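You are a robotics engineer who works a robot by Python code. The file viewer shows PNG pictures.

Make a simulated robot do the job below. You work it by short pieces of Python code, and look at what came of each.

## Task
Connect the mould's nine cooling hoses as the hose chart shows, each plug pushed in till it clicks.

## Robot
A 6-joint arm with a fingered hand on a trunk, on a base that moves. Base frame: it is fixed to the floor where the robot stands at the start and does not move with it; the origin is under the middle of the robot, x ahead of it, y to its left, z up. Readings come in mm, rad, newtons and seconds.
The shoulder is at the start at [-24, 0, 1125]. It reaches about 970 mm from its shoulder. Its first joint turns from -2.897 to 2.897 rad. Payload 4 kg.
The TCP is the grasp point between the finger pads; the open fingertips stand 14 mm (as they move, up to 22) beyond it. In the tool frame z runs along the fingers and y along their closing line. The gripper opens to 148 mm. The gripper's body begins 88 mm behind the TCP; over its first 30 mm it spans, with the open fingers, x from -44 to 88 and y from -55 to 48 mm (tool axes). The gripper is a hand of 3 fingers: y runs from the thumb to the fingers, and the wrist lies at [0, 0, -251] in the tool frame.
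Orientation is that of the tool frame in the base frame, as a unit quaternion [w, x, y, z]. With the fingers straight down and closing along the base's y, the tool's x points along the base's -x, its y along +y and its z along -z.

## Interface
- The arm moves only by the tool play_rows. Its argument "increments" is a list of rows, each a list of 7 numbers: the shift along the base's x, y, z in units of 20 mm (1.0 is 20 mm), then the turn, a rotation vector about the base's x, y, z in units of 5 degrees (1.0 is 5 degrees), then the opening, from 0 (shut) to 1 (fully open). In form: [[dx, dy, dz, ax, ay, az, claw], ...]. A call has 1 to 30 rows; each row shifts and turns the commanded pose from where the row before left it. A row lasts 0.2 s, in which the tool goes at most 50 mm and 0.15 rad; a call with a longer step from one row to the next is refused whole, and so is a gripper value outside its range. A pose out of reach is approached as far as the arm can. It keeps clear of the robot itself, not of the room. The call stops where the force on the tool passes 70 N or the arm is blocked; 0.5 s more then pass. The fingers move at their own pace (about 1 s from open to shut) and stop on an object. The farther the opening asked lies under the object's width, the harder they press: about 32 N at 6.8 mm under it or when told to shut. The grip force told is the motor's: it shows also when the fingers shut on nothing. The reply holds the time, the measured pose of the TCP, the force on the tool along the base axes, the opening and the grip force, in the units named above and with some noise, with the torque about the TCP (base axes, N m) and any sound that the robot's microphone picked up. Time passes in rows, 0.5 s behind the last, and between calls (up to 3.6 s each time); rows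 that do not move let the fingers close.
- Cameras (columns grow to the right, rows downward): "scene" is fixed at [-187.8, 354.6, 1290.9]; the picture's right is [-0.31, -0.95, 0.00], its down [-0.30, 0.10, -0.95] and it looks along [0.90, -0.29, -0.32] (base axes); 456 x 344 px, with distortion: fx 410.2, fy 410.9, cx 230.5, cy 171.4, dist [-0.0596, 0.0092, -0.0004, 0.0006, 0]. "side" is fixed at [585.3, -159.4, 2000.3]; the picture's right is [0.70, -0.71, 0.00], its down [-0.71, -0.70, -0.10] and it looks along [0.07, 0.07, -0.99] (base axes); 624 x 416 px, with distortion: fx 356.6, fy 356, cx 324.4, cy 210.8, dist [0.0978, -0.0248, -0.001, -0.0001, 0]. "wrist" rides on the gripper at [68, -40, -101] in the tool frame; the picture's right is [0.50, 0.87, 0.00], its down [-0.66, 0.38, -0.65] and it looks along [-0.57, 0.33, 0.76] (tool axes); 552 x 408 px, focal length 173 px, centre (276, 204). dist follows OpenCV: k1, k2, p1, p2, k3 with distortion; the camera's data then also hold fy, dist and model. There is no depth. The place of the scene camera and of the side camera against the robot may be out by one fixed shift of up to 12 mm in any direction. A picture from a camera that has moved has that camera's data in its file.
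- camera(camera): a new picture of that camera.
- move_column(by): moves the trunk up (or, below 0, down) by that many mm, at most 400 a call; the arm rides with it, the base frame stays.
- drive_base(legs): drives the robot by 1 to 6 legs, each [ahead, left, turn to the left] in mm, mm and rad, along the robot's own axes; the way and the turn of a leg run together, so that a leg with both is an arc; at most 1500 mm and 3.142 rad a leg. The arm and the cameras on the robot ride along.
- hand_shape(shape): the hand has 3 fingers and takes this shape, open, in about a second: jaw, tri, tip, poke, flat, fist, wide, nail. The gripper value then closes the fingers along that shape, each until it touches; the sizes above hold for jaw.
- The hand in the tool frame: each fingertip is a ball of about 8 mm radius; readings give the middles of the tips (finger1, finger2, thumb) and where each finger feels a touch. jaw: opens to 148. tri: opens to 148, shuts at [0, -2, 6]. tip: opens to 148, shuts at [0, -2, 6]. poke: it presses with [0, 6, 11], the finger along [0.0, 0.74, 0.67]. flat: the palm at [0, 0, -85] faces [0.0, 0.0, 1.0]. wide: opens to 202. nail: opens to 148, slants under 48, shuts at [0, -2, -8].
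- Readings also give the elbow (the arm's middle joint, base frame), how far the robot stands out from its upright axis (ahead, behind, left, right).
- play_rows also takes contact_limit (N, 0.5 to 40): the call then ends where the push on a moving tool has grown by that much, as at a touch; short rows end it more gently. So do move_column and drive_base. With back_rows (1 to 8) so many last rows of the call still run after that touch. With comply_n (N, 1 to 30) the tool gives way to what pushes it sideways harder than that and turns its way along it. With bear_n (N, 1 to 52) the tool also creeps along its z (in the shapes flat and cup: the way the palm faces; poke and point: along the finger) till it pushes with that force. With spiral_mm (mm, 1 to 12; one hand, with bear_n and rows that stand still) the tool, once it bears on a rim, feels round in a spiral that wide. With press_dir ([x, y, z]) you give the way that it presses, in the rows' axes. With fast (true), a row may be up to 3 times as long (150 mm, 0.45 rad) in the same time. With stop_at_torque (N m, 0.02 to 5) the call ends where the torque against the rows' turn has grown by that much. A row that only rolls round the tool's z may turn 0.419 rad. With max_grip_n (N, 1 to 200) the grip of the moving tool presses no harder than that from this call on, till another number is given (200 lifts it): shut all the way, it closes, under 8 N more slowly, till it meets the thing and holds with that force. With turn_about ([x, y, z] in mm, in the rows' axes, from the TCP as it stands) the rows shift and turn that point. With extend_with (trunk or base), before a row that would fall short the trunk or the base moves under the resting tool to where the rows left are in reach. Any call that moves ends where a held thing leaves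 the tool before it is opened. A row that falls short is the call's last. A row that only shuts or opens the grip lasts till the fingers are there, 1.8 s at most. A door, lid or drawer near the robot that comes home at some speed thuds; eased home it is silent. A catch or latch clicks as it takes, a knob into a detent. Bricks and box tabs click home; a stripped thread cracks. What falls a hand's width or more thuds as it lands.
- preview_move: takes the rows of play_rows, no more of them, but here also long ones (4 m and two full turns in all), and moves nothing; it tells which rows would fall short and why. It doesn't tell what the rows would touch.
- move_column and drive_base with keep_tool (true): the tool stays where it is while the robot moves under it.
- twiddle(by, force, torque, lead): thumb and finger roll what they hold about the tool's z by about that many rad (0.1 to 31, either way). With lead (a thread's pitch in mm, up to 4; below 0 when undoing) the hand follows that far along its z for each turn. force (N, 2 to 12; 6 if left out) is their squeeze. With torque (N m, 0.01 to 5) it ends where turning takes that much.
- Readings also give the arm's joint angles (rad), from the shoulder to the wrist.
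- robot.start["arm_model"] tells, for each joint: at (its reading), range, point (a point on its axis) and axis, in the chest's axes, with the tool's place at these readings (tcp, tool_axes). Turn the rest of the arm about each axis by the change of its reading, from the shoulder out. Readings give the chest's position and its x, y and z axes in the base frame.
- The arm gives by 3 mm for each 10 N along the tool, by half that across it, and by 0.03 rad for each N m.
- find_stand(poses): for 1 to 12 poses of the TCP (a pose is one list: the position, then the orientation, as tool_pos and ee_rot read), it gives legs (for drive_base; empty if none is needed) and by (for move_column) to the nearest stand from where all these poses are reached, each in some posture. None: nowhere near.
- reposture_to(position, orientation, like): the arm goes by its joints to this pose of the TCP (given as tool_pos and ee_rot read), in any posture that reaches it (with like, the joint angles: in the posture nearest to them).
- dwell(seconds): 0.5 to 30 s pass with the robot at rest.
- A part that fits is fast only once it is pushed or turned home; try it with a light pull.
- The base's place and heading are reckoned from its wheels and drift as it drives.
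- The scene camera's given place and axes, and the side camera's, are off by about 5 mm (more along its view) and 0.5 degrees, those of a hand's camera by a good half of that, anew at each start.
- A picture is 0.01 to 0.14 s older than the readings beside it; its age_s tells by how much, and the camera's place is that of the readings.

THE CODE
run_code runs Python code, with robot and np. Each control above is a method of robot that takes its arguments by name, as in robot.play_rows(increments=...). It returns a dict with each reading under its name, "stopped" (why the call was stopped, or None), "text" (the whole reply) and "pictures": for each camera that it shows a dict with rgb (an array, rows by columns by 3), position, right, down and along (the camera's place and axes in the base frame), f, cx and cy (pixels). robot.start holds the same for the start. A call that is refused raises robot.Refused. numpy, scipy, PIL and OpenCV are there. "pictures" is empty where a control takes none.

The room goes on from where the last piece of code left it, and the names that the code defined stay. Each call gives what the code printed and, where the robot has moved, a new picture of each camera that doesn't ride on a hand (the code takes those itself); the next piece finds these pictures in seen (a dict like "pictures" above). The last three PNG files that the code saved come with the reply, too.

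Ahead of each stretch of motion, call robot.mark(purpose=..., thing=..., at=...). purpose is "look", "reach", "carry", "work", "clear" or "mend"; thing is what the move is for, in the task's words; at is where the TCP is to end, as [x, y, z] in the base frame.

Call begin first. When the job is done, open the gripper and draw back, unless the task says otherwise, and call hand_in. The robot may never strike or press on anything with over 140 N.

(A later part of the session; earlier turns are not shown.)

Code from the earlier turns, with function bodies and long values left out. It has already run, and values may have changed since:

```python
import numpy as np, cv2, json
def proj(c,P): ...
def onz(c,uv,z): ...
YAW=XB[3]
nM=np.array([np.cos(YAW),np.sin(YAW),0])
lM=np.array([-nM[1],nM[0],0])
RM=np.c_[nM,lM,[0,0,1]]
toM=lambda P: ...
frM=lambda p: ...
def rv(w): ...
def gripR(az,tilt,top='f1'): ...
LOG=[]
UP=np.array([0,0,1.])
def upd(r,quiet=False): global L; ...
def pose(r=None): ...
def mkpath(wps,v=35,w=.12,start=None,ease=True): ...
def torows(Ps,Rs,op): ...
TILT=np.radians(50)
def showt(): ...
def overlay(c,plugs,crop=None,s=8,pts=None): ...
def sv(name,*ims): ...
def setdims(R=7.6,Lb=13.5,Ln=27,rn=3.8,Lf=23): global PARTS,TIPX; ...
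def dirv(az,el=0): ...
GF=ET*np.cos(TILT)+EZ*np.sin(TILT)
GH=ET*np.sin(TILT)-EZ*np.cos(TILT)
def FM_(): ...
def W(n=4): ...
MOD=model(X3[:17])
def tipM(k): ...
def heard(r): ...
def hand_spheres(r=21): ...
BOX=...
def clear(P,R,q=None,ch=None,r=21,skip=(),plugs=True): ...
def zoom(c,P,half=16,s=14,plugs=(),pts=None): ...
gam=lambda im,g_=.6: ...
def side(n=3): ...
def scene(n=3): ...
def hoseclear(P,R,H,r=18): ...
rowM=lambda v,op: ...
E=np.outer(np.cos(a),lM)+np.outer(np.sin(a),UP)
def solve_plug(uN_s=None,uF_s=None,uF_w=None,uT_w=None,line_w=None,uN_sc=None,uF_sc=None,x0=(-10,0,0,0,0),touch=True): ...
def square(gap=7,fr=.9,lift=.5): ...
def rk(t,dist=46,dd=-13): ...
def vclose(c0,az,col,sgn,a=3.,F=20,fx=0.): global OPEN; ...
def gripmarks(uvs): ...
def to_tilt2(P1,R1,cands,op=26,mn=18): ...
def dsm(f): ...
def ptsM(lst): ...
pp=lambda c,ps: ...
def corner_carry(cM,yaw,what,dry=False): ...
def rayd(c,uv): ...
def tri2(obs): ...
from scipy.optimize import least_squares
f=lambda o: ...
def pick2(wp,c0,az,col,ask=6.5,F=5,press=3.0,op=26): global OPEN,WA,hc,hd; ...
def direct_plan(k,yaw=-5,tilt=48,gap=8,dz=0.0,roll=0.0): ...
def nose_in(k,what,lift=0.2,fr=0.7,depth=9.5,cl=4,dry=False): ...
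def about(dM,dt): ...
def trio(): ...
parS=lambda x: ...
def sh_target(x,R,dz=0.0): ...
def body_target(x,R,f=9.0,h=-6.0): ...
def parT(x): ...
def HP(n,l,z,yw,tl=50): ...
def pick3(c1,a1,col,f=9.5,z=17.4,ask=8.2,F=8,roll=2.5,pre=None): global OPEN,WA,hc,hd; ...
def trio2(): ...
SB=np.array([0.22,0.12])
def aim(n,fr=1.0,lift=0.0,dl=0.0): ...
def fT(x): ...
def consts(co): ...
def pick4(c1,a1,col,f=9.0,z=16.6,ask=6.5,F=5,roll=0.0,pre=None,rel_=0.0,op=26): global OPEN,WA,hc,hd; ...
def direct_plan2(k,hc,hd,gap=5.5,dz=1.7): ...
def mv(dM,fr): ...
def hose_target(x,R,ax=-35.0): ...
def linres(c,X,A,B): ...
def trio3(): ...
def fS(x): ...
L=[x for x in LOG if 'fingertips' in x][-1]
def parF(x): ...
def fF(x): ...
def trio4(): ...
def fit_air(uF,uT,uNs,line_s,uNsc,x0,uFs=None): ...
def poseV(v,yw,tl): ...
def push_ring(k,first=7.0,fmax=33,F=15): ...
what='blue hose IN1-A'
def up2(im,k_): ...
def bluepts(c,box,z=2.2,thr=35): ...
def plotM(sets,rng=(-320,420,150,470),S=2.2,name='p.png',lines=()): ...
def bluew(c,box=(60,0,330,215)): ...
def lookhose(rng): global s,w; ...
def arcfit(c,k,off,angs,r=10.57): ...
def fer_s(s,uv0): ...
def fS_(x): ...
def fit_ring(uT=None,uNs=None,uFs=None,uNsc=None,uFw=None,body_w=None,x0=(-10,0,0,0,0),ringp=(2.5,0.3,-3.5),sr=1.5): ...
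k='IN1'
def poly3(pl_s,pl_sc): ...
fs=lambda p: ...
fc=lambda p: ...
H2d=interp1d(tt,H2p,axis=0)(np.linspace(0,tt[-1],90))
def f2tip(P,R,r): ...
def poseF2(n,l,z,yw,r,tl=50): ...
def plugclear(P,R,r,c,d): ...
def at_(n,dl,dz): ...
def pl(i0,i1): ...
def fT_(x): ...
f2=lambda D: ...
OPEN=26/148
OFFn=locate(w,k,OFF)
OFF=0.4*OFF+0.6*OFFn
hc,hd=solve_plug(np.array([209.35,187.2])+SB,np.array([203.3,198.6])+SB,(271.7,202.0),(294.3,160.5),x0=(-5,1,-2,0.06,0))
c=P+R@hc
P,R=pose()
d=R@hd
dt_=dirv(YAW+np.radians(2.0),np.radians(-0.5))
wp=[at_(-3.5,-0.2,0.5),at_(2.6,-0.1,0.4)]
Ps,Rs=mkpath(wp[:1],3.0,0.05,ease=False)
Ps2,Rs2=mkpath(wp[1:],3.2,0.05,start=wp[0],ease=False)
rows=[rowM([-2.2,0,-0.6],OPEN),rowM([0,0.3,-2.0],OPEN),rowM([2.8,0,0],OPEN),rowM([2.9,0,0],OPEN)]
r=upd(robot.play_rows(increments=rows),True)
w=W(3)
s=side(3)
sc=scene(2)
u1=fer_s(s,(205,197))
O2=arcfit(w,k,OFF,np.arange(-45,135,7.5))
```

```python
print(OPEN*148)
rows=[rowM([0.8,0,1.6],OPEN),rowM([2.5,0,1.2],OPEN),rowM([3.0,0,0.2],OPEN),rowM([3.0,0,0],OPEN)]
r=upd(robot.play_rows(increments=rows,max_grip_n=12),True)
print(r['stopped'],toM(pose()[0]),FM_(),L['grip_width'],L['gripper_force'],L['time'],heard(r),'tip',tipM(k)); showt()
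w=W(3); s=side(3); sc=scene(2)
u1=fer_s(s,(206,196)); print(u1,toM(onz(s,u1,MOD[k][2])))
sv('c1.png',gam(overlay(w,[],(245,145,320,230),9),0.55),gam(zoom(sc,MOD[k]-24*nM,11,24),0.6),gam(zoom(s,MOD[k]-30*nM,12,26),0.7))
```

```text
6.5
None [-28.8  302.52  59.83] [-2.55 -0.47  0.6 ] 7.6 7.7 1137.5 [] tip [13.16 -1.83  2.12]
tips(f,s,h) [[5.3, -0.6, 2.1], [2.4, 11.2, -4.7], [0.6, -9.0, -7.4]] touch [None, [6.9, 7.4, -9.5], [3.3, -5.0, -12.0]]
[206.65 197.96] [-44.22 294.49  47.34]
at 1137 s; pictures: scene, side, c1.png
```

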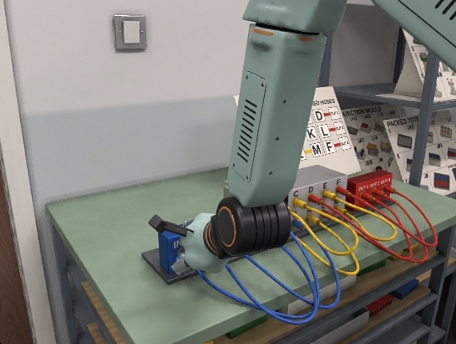

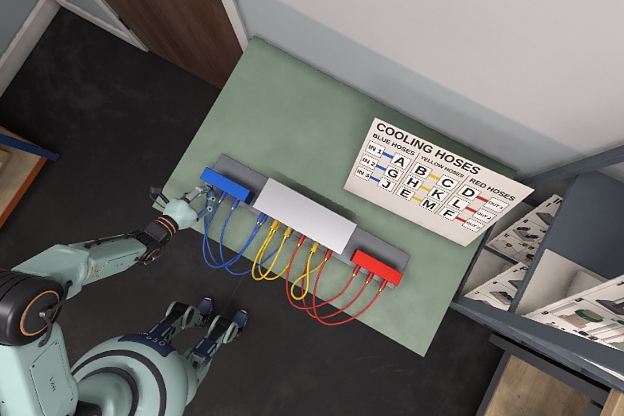

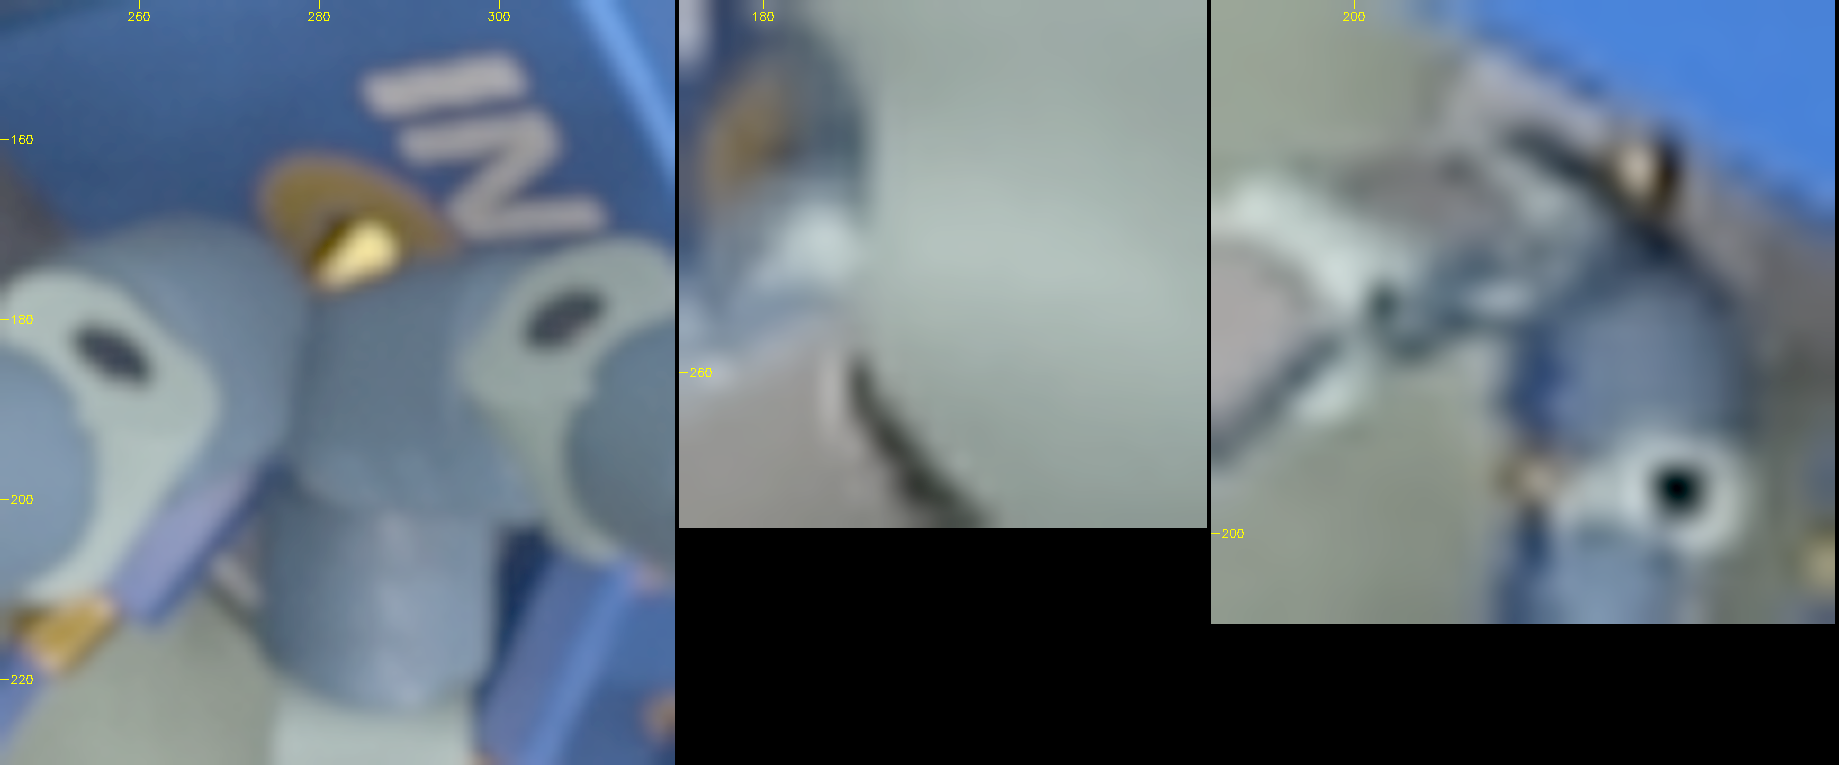

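```python
import inspect
w=W(4); s=side(6); sc=scene(6)
P,R=pose()
print(toM(P))
pt=MOD[k]+OFF-15*nM
sv('c1.png',up2(gam(w['rgb']),2))
sv('c2.png',zoom(w,pt,10,45),zoom(s,pt,20,20),zoom(sc,pt,16,25))
showt()
```

```text
[-28.8  302.52  59.83]
tips(f,s,h) [[5.3, -0.6, 2.1], [2.4, 11.2, -4.7], [0.6, -9.0, -7.4]] touch [None, [6.9, 7.4, -9.5], [3.3, -5.0, -12.0]]
at 1137 s; pictures: c1.png
```

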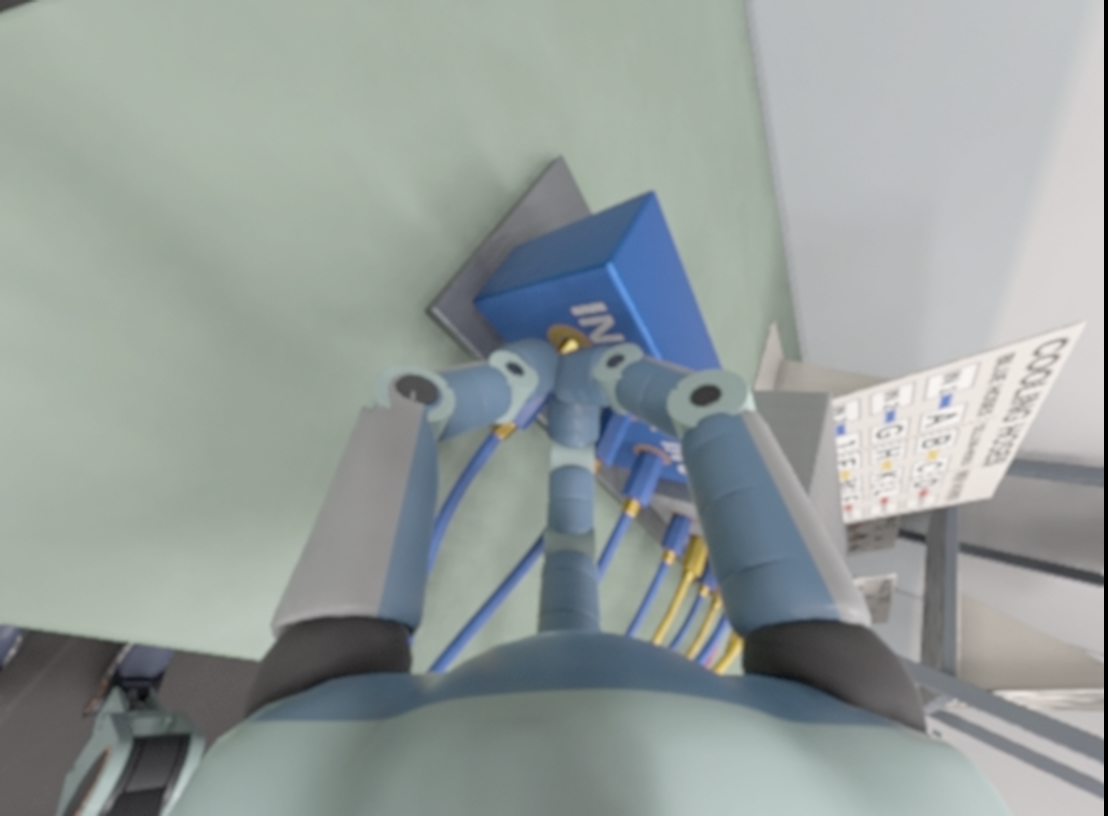

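View c2.png

```text
The path c2.png is not an absolute path, it should start with `/`. Maybe you meant /c2.png?
```

```python
import os
print(os.getcwd(), os.path.exists('c2.png'))
sv('c3.png',zoom(w,pt,10,45),zoom(s,pt,20,20))
print(fer_s(s,(206,198)))
```

```text
/workdir/runs/start0 True
[206.73 197.94]
at 1137 s; pictures: c3.png
```

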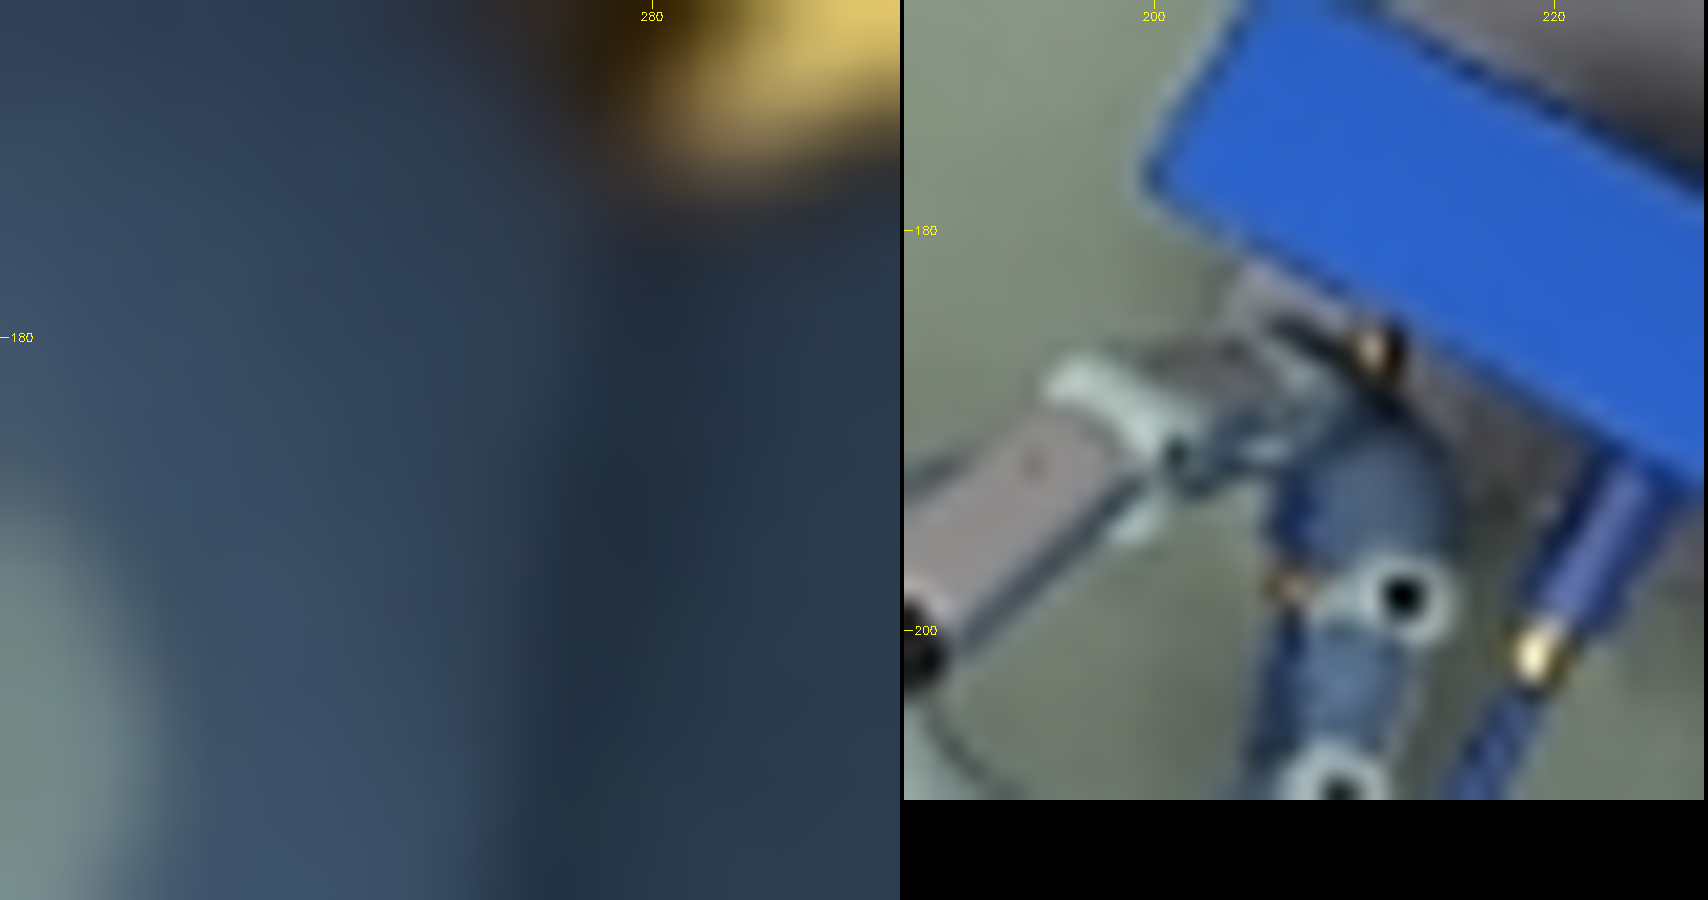

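```python
print(SB, TIPX)
uN=fer_s(s,(211,186));print(uN)
h_,d_=solve_plug(uN_s=uN-SB,uF_s=fer_s(s,(206,198))-SB,uF_w=np.array([252.5,215.]),touch=True,x0=(0,0,0,0,.3))
P,R=pose();c=P+R@h_;d=R@d_
sv('c4.png',overlay(w,[(c,d)],(235,150,315,230),10),overlay(s,[(c-OFF,d)],(190,175,230,215),20))
for t in L['fingertips']: print(((P+R@np.array(t)-MOD[k]-OFF)@RM).round(1))
print('centre',((c-MOD[k]-OFF)@RM).round(1))
```

```text
[0.22 0.12] 27.5
[211. 186.]
tip [-1.3 -1.3  3.5] yaw,pitch [ 3.4 18.2] res [ 1.2  3.   0.9  0.2  1.2 -1.   1.  -2.3] sd [0.6 0.7 1.4]
in hand [ -3.8   1.6 -15.8] [ 0.96 -0.14  0.23]
[-19.7  -1.3  13.4]
[-23.  -12.9   6.4]
[-22.9   7.4   3.6]
centre [-27.4  -2.9  -5.1]
at 1137 s; pictures: c4.png
```

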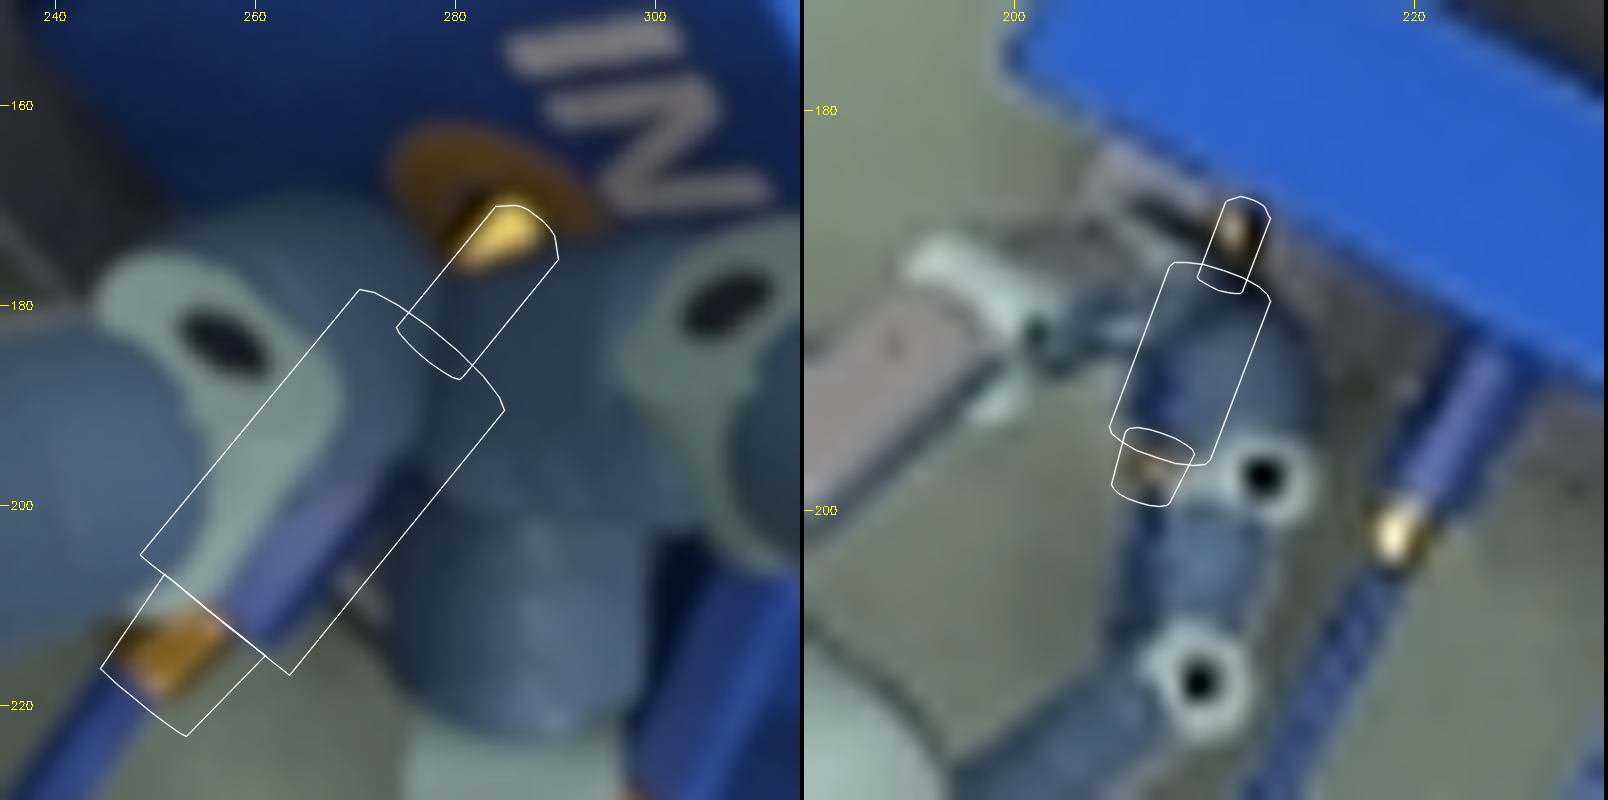

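```python
for r_ in LOG[-5:]:
    print(r_['time'],np.round(toM(np.array(r_['tool_pos'])),1),r_['grip_width'],r_['gripper_force'],r_['fingertips'],r_['touch'],np.round(np.array(r_['wrist_force'])@RM,1))
# constrained fit: nose tip in the mouth
def fitS():
    uF=fer_s(s,(206,198))-SB
    def par(x):
        d=dirv(YAW+x[3],x[4]);return MOD[k]+OFF+RM@np.array(x[:3])-TIPX*d,d
    def f(x):
        c,d=par(x)
        return np.r_[(proj(s,[c-OFF-18*d])[0]-uF)/.4,(proj(w,[c-17.5*d])[0]-[251.3,214.8])/.7,(proj(w,[c+25*d])[0]-[285.0,172.5])/1.0,x[1]/.7,(x[2]-.5)/.7]
    o=least_squares(f,[1,0,0,0,.3]);print(o.x[:3].round(1),np.degrees(o.x[3:]).round(1),o.fun.round(1));return par(o.x)
cP,dP_=fitS()
print('centre',((cP-MOD[k]-OFF)@RM).round(1))
P,R=pose()
print('now',plugclear(P,R,11.8,cP,dP_),hoseclear(P,R,H2d,12),{a:round(b[0],1) for a,b in clear(P-OFF,R,r=12).items() if b[0]<15})
for tl in (58,62,66,70):
  for yw in (-3,-7,-11):
    R2=gripR(YAW+np.radians(yw),np.radians(tl))
    # lower tips at axial -5, 5 mm under the axis
    sp=hand_spheres(19.5);mid=(sp[10,:3]+sp[20,:3])/2
    up_=UP-(UP@dP_)*dP_;up_/=np.linalg.norm(up_)
    P2=cP-6*dP_-4.5*up_-R2@mid
    top=P2+R2@sp[0,:3]-cP
    print(tl,yw,((P2-P)@RM).round(1),'top ax %.1f up %.1f'%(top@dP_,top@up_),plugclear(P2,R2,19.5,cP,dP_)[:2],hoseclear(P2,R2,H2d,19.5)[:2],{a:round(b[0],1) for a,b in clear(P2-OFF,R2,r=19.5).items() if b[0]<12})
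```

```text
1131.2 [-81.8 325.9  17.5] 12.5 5.3 [[10.8, 5.1, 5.7], [-12.9, 11.1, 6.3], [-0.3, -12.8, 4.9]] [[6.3, 5.8, 12.7], [-10.3, 7.0, 5.7], [-4.3, -10.9, 9.7]] [-3.5  1.1  9.9]
1133.2 [-46.7 305.2  55.2] 11.2 3.6 [[8.6, 4.0, 4.1], [-12.3, 10.5, 7.0], [-0.5, -12.7, 6.4]] [[3.5, 2.6, 8.8], [-10.3, 5.9, 5.8], [-2.4, -8.3, 5.7]] [-0.6 -0.6  0.1]
1134.9 [-40.2 302.6  58.1] 12.7 4.5 [[9.0, 5.3, 3.9], [-13.1, 9.5, 5.8], [0.0, -14.2, 5.9]] [None, [-10.2, 3.6, 6.0], [-1.6, -10.3, 7.6]] [-3.1  0.   0.1]
1136.2 [-38.7 304.   55.3] 10.8 3.8 [[9.5, 6.9, 3.9], [-12.0, 10.4, 6.3], [-0.2, -13.2, 5.9]] [None, [-10.4, 4.7, 5.5], [-3.9, -9.3, 7.2]] [-3.3 -0.8 -0.6]
1137.5 [-28.8 302.5  59.8] 7.6 7.7 [[4.6, 2.0, 2.7], [-7.4, 8.7, 4.9], [-0.1, -10.5, 5.2]] [None, [-6.1, 5.0, 11.4], [-3.6, -7.9, 10.2]] [-2.6 -0.5  0.6]
[-1.  -0.2  1. ] [ 3.3 15.3] [-0.   0.   0.5 -0.7 -1.6  0.7 -0.3  0.7]
centre [-27.5  -1.8  -6.2]
now [(np.float64(2.7), 20), (np.float64(-3.3), 20), (np.float64(9.0), 12), (np.float64(16.1), 13)] (np.float64(6.6), 14, array([-50.59, 258.38,  45.19])) {'blue': np.float64(4.7), 'plugIN2': np.float64(4.2)}
58 -3 [ -7.2  -0.6 -11.6] top ax 15.4 up 15.4 [(np.float64(3.9), 0), (np.float64(-0.0), 0)] (np.float64(-4.7), 15) {'blue': np.float64(8.3), 'plugIN2': np.float64(4.5)}
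58 -7 [ -7.2  -0.6 -11.6] top ax 15.2 up 15.4 [(np.float64(4.1), 0), (np.float64(0.2), 0)] (np.float64(-2.0), 15) {'blue': np.float64(8.4), 'plugIN2': np.float64(6.5)}
58 -11 [ -7.2  -0.6 -11.6] top ax 15.0 up 15.5 [(np.float64(4.4), 0), (np.float64(0.4), 0)] (np.float64(0.9), 15) {'blue': np.float64(8.5), 'plugIN2': np.float64(8.4)}
62 -3 [ -8.   -0.5 -11.7] top ax 14.0 up 16.8 [(np.float64(5.3), 0), (np.float64(1.3), 0)] (np.float64(-5.9), 15) {'blue': np.float64(10.0), 'plugIN2': np.float64(5.1)}
62 -7 [ -8.   -0.5 -11.7] top ax 13.8 up 16.9 [(np.float64(5.4), 0), (np.float64(1.4), 10)] (np.float64(-3.0), 15) {'blue': np.float64(10.1), 'plugIN2': np.float64(7.1)}
62 -11 [ -8.   -0.4 -11.7] top ax 13.6 up 16.9 [(np.float64(5.7), 0), (np.float64(1.1), 10)] (np.float64(0.1), 15) {'blue': np.float64(10.3), 'plugIN2': np.float64(8.8)}
66 -3 [ -8.8  -0.5 -11.7] top ax 12.4 up 18.2 [(np.float64(6.7), 0), (np.float64(1.7), 10)] (np.float64(-7.9), 16) {'blue': np.float64(11.9), 'plugIN2': np.float64(5.7)}
66 -7 [ -8.8  -0.4 -11.7] top ax 12.3 up 18.2 [(np.float64(6.8), 0), (np.float64(1.4), 10)] (np.float64(-4.6), 16) {'blue': np.float64(11.9), 'plugIN2': np.float64(7.6)}
66 -11 [ -8.8  -0.3 -11.7] top ax 12.1 up 18.2 [(np.float64(7.0), 0), (np.float64(1.1), 10)] (np.float64(-0.8), 16) {'plugIN2': np.float64(9.1)}
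70 -3 [ -9.6  -0.5 -11.9] top ax 10.8 up 19.4 [(np.float64(8.1), 0), (np.float64(1.7), 10)] (np.float64(-9.6), 16) {'plugIN2': np.float64(6.3)}
70 -7 [ -9.6  -0.3 -11.9] top ax 10.7 up 19.4 [(np.float64(8.2), 0), (np.float64(1.4), 10)] (np.float64(-5.8), 16) {'plugIN2': np.float64(8.0)}
70 -11 [ -9.5  -0.1 -11.9] top ax 10.6 up 19.5 [(np.float64(8.4), 0), (np.float64(1.1), 10)] (np.float64(-1.8), 16) {'plugIN2': np.float64(9.5)}
at 1137 s; pictures: none, as the robot has not moved
```

```python
P,R=pose()
R2=gripR(YAW+np.radians(-8.5),np.radians(63))
sp=hand_spheres(20);mid=(sp[10,:3]+sp[20,:3])/2
up_=UP-(UP@dP_)*dP_;up_/=np.linalg.norm(up_)
P2=cP-5.5*dP_-6.0*up_-R2@mid+0.5*lM
print(((P2-P)@RM).round(1),plugclear(P2,R2,20,cP,dP_)[:2],hoseclear(P2,R2,H2d,20)[:2])
from scipy.spatial.transform import Rotation as Rot, Slerp
sl=Slerp([0,1],Rot.from_matrix([R,R2]))
Ps=[P]+[P+(P2-P)*t for t in (0.25,0.7,1.0)]
Rs=[R]+[sl([t]).as_matrix()[0] for t in (0.4,0.8,1.0)]
rows=[]
for i,op in zip(range(3),(20,24,24)):
    dr=Rot.from_matrix(Rs[i+1]@Rs[i].T).as_rotvec()
    rows.append([float(x) for x in np.r_[(Ps[i+1]-Ps[i])/20,np.degrees(dr)/5,op/148]])
rows+=[rowM([0,0,-0.01],24/148),rowM([0,0,0.01],0)]+[rowM([0,0,0],0)]*2
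robot.mark(purpose='reach',thing=what,at=[float(x) for x in P2])
OPEN=0
r=upd(robot.play_rows(increments=rows,max_grip_n=12),True)
print(r['stopped'],r['gripper_force'],r['grip_width'],FM_().round(1),toM(pose()[0]).round(1),heard(r));showt()
w=W(4);s=side(5)
sv('c5.png',overlay(w,[],(215,140,325,250),8),overlay(s,[],(185,172,230,217),19))
```

```text
[ -7.2   0.1 -12.8] [(np.float64(4.8), 0), (np.float64(0.8), 0)] (np.float64(-2.3), 16)
None 11.8 0.1 [-0.1 -0.1  0.2] [-34.9 302.9  46.5] []
tips(f,s,h) [[9.4, 1.1, -0.1], [3.4, 6.7, -5.7], [2.9, -4.3, -5.8]] touch []
at 1141 s; pictures: scene, side, c5.png
```

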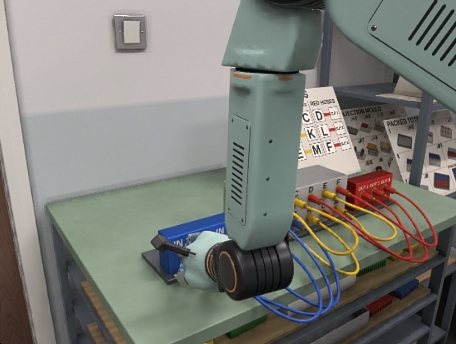

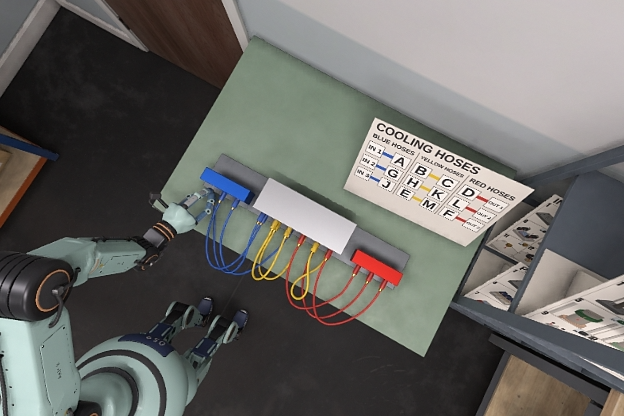

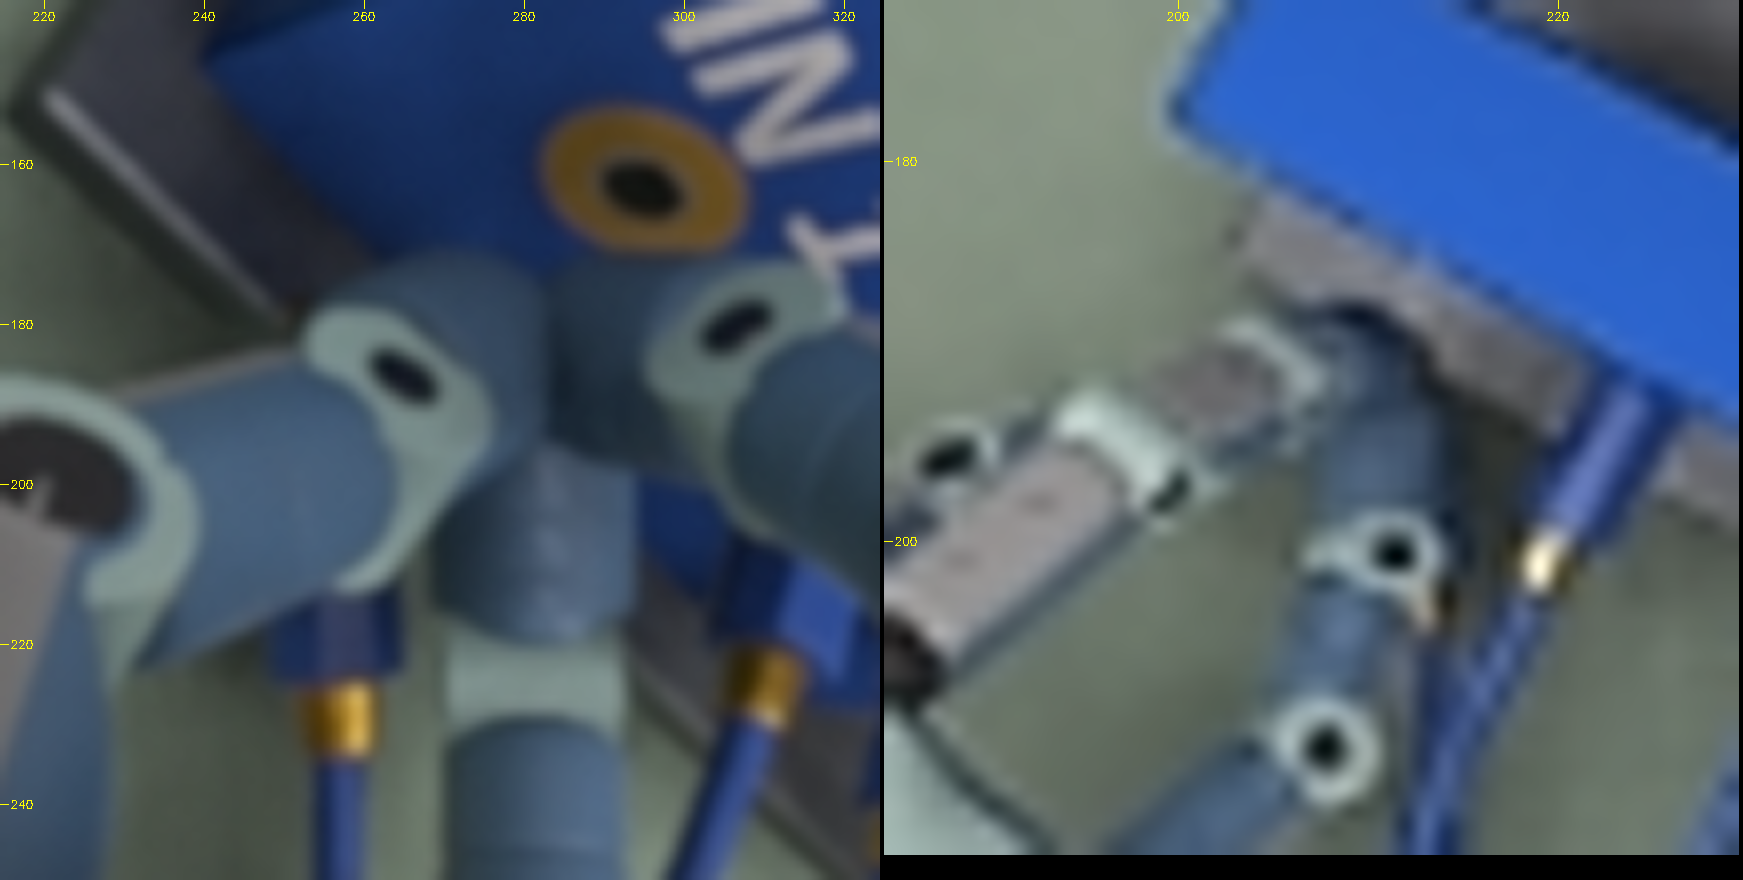

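```python
from collections import Counter
print(Counter(r_.get('shape') for r_ in LOG))
prev=None
for i,r_ in enumerate(LOG):
    if r_.get('shape')!=prev: print(i,r_['time'],r_.get('shape'));prev=r_.get('shape')
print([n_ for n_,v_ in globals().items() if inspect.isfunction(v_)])
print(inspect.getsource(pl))
print(BOX)
```

```text
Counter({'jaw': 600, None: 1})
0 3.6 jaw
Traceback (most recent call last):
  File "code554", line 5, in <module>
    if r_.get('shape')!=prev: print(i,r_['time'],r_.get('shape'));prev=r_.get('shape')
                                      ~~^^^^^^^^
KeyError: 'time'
at 1141 s; pictures: none, as the robot has not moved
```

```python
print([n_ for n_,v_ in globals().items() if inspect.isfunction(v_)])
print(BOX)
print(TILT, GF, GH)
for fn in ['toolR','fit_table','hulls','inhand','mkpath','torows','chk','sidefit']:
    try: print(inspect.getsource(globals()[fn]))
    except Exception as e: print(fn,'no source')
sv('c6.png',up2(gam(w['rgb']),2))
```

```text
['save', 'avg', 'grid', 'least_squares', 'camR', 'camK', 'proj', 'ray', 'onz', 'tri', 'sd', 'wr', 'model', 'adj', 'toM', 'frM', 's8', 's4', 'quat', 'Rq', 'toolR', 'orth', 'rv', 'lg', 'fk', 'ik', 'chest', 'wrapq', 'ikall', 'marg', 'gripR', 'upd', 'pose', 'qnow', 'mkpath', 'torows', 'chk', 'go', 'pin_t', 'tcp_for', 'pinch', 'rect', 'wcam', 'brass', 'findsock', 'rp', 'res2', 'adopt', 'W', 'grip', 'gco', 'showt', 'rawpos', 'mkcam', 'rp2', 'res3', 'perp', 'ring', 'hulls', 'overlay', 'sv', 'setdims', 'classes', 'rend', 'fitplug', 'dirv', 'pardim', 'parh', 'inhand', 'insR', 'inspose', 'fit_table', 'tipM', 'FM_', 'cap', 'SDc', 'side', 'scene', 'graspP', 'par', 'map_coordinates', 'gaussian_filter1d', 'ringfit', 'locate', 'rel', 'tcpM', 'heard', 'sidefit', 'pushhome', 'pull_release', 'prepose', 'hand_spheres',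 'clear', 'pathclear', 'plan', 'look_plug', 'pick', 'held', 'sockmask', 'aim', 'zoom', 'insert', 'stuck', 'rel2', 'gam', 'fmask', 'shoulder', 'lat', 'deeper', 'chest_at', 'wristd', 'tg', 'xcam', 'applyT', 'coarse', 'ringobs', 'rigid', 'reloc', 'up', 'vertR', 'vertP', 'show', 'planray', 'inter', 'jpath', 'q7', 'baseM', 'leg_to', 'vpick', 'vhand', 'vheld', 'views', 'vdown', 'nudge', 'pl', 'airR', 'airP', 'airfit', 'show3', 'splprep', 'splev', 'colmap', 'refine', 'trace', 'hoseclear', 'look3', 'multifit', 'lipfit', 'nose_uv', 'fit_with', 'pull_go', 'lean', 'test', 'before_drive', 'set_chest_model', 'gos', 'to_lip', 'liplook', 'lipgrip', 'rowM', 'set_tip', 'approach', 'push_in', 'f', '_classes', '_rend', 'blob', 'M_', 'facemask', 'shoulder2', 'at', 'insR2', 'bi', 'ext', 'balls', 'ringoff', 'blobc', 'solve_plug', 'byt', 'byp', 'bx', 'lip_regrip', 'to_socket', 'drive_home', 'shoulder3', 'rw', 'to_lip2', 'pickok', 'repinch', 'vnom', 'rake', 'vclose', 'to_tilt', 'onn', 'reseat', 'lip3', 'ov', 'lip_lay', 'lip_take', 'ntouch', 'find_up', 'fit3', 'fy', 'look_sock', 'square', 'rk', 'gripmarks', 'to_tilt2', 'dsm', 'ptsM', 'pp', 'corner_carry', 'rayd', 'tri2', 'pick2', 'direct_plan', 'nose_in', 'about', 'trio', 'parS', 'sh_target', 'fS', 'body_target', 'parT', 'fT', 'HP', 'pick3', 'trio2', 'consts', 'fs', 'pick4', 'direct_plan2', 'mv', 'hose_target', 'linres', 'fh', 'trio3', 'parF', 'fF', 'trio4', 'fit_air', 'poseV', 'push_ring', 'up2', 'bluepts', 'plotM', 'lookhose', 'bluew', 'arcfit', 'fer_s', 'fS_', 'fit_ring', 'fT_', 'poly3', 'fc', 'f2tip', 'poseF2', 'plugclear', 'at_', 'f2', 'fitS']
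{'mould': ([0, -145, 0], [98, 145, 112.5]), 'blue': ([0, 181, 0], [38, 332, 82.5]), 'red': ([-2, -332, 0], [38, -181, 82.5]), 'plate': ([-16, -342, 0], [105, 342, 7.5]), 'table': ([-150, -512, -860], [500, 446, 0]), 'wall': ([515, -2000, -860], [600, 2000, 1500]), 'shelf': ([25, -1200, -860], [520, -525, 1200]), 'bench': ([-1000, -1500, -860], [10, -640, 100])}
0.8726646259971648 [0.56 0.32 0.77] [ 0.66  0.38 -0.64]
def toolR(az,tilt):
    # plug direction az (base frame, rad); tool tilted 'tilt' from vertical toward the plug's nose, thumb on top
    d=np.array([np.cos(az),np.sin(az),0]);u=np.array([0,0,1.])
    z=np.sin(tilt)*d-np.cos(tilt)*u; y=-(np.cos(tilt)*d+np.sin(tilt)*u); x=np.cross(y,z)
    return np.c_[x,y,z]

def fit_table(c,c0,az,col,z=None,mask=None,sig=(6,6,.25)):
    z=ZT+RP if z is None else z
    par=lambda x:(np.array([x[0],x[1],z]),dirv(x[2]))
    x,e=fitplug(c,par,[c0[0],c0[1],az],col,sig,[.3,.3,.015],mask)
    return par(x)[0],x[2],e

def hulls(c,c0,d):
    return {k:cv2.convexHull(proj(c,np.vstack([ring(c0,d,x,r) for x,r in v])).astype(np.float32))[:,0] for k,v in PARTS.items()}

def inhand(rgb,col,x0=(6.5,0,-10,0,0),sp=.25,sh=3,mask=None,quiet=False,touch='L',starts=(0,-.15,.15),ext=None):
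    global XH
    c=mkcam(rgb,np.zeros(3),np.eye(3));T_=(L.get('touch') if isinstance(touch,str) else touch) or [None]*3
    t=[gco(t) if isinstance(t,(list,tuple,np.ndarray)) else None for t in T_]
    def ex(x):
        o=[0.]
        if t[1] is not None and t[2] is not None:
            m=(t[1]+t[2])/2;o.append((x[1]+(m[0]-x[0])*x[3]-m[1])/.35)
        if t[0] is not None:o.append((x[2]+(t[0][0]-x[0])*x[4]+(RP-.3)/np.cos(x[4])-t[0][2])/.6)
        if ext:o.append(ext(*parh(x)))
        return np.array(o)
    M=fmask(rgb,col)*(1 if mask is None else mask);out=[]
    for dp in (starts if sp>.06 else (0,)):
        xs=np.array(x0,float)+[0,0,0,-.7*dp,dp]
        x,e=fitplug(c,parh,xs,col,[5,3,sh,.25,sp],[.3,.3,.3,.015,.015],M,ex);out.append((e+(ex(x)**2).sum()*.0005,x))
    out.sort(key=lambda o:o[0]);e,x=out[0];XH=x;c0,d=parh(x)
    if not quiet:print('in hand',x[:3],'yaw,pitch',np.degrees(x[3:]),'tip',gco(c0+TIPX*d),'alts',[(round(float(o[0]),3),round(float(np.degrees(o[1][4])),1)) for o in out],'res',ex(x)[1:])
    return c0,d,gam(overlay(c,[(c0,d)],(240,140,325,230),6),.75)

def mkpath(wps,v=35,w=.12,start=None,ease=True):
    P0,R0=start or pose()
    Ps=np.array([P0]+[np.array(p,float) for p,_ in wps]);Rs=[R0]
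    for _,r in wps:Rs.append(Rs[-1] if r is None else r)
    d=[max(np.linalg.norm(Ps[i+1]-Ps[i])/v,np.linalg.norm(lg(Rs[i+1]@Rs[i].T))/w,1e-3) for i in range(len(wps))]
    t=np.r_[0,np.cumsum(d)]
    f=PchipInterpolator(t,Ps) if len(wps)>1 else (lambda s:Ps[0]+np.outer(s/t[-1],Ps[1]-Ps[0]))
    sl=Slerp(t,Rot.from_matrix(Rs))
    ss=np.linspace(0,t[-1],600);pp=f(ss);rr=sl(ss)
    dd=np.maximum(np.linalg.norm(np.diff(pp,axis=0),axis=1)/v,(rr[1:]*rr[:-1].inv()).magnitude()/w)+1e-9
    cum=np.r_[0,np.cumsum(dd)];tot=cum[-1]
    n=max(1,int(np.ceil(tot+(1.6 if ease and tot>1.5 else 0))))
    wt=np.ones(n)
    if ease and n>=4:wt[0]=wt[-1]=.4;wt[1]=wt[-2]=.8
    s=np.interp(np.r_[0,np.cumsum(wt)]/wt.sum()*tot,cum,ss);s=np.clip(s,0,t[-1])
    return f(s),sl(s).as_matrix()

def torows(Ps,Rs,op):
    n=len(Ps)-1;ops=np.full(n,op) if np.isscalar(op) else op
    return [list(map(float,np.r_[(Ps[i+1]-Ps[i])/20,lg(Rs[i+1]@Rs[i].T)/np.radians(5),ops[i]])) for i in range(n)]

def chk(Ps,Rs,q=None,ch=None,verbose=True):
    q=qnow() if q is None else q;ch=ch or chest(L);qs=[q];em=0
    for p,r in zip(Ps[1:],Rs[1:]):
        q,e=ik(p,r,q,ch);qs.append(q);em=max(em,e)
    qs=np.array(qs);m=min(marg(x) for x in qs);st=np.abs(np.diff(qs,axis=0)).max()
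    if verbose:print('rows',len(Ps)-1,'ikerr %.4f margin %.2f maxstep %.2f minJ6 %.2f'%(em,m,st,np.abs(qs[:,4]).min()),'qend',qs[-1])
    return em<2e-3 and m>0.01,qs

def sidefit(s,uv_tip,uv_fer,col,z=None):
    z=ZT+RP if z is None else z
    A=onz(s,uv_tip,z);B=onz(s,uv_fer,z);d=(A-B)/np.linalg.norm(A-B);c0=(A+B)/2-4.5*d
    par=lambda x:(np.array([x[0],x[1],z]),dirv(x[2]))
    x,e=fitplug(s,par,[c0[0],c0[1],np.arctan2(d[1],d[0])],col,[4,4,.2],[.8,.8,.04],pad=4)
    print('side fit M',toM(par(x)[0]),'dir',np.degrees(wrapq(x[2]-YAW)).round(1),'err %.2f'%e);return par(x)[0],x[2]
at 1141 s; pictures: c6.png
```

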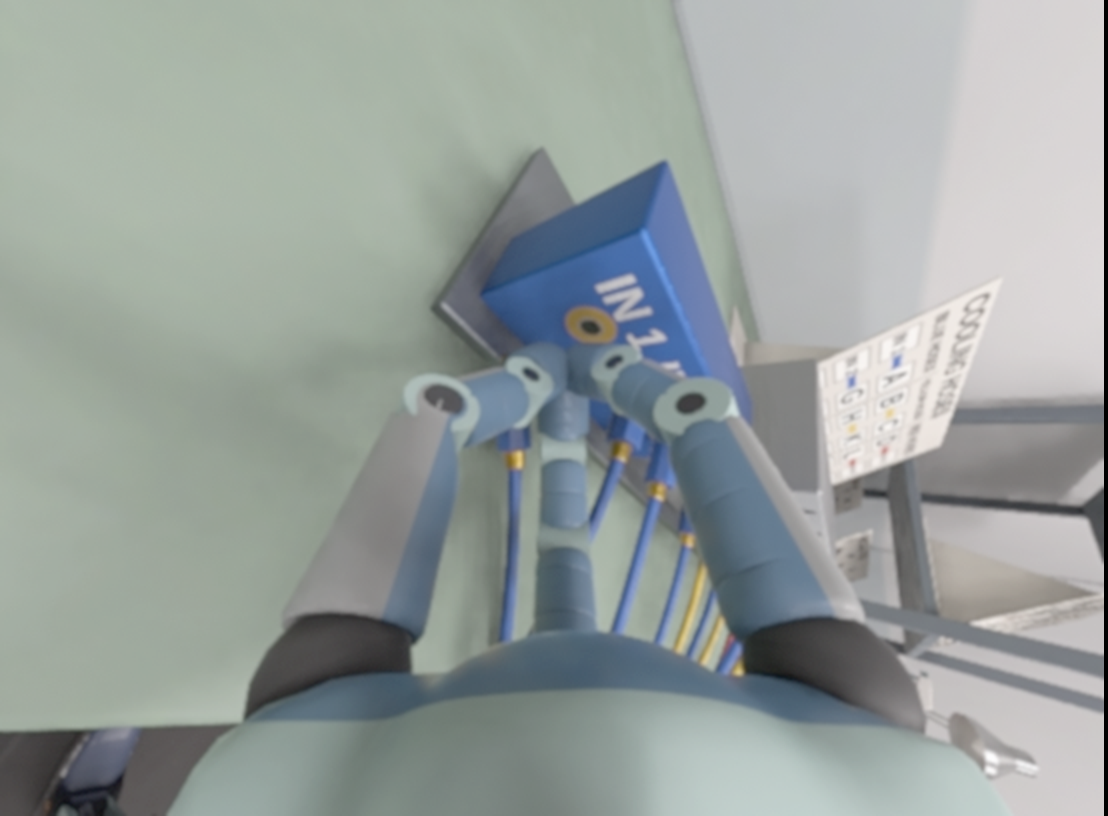

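```python
import linecache
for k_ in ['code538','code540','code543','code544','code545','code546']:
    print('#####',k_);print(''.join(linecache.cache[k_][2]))
sc=scene(6)
sv('c7.png',gam(zoom(sc,frM(np.array([-35,295,10.])),22,20),0.6),gam(zoom(s,frM(np.array([-90,220,20.])),48,9),0.7))
```

```text
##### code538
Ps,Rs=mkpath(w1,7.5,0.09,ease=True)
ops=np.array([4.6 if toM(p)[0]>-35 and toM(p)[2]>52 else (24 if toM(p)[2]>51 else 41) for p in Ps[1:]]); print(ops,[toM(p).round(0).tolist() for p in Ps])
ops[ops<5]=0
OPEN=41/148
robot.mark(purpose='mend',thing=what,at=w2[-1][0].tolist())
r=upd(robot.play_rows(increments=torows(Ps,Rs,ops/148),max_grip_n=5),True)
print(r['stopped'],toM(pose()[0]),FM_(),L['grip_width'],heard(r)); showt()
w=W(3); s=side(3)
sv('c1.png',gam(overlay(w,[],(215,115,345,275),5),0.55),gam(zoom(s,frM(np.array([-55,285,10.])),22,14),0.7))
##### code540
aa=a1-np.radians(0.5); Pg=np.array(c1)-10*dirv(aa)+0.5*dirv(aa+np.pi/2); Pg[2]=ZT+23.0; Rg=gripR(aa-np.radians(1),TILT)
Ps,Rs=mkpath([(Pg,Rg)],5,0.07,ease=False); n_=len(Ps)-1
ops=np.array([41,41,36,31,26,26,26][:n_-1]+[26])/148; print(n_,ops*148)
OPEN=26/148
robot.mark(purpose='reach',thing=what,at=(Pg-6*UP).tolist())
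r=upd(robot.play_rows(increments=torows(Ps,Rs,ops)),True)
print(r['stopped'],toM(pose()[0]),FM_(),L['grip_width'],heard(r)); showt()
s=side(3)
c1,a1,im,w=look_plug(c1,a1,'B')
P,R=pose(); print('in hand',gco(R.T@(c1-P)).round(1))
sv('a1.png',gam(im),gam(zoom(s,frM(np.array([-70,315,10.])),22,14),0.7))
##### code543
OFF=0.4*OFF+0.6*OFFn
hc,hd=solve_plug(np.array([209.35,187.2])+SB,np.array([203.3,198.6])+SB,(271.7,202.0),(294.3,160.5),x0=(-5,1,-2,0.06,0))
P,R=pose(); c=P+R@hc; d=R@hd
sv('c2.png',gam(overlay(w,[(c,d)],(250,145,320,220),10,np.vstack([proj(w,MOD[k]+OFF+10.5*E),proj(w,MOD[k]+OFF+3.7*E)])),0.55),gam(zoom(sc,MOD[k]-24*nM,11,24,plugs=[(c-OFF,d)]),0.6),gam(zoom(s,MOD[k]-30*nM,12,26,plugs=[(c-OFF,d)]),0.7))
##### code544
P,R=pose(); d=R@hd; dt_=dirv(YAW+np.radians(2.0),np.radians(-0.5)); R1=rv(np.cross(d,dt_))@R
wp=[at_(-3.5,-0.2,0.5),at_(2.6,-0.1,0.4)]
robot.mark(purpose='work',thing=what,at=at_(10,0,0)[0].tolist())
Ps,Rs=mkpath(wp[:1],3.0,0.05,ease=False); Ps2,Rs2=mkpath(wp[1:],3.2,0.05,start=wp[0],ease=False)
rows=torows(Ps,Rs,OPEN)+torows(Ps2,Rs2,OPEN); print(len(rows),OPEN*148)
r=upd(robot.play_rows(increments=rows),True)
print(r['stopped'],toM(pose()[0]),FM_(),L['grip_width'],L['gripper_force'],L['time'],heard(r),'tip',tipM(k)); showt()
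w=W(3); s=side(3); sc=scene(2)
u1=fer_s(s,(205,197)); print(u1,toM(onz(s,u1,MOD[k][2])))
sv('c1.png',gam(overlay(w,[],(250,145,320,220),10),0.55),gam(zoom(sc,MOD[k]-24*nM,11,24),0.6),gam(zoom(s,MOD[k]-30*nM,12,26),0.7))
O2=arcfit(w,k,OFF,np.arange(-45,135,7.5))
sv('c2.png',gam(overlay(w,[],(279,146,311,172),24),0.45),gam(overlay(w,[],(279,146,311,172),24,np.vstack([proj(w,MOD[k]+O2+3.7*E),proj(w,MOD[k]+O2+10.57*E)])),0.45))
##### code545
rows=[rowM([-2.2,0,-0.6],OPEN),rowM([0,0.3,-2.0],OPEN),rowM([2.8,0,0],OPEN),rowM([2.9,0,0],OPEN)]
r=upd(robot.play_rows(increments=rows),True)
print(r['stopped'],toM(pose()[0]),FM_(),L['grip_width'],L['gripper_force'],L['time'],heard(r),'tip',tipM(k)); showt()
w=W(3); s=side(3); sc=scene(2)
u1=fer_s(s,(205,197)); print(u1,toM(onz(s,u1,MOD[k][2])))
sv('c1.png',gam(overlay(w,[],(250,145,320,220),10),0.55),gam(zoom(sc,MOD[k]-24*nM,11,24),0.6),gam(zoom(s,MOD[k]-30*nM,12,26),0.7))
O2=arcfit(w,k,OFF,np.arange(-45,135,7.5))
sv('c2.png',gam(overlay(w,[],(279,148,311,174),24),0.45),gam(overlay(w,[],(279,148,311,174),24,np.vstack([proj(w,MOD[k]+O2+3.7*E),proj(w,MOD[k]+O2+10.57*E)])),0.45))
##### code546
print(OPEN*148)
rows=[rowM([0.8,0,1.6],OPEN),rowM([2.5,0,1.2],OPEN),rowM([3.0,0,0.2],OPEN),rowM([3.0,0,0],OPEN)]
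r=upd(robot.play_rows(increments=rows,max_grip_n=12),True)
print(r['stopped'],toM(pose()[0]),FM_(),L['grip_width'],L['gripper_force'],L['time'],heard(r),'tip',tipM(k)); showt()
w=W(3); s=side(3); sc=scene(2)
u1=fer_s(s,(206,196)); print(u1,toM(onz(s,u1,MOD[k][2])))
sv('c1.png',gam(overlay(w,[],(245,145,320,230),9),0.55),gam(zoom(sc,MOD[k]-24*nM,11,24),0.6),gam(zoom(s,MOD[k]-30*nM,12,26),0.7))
at 1143 s; pictures: c7.png
```

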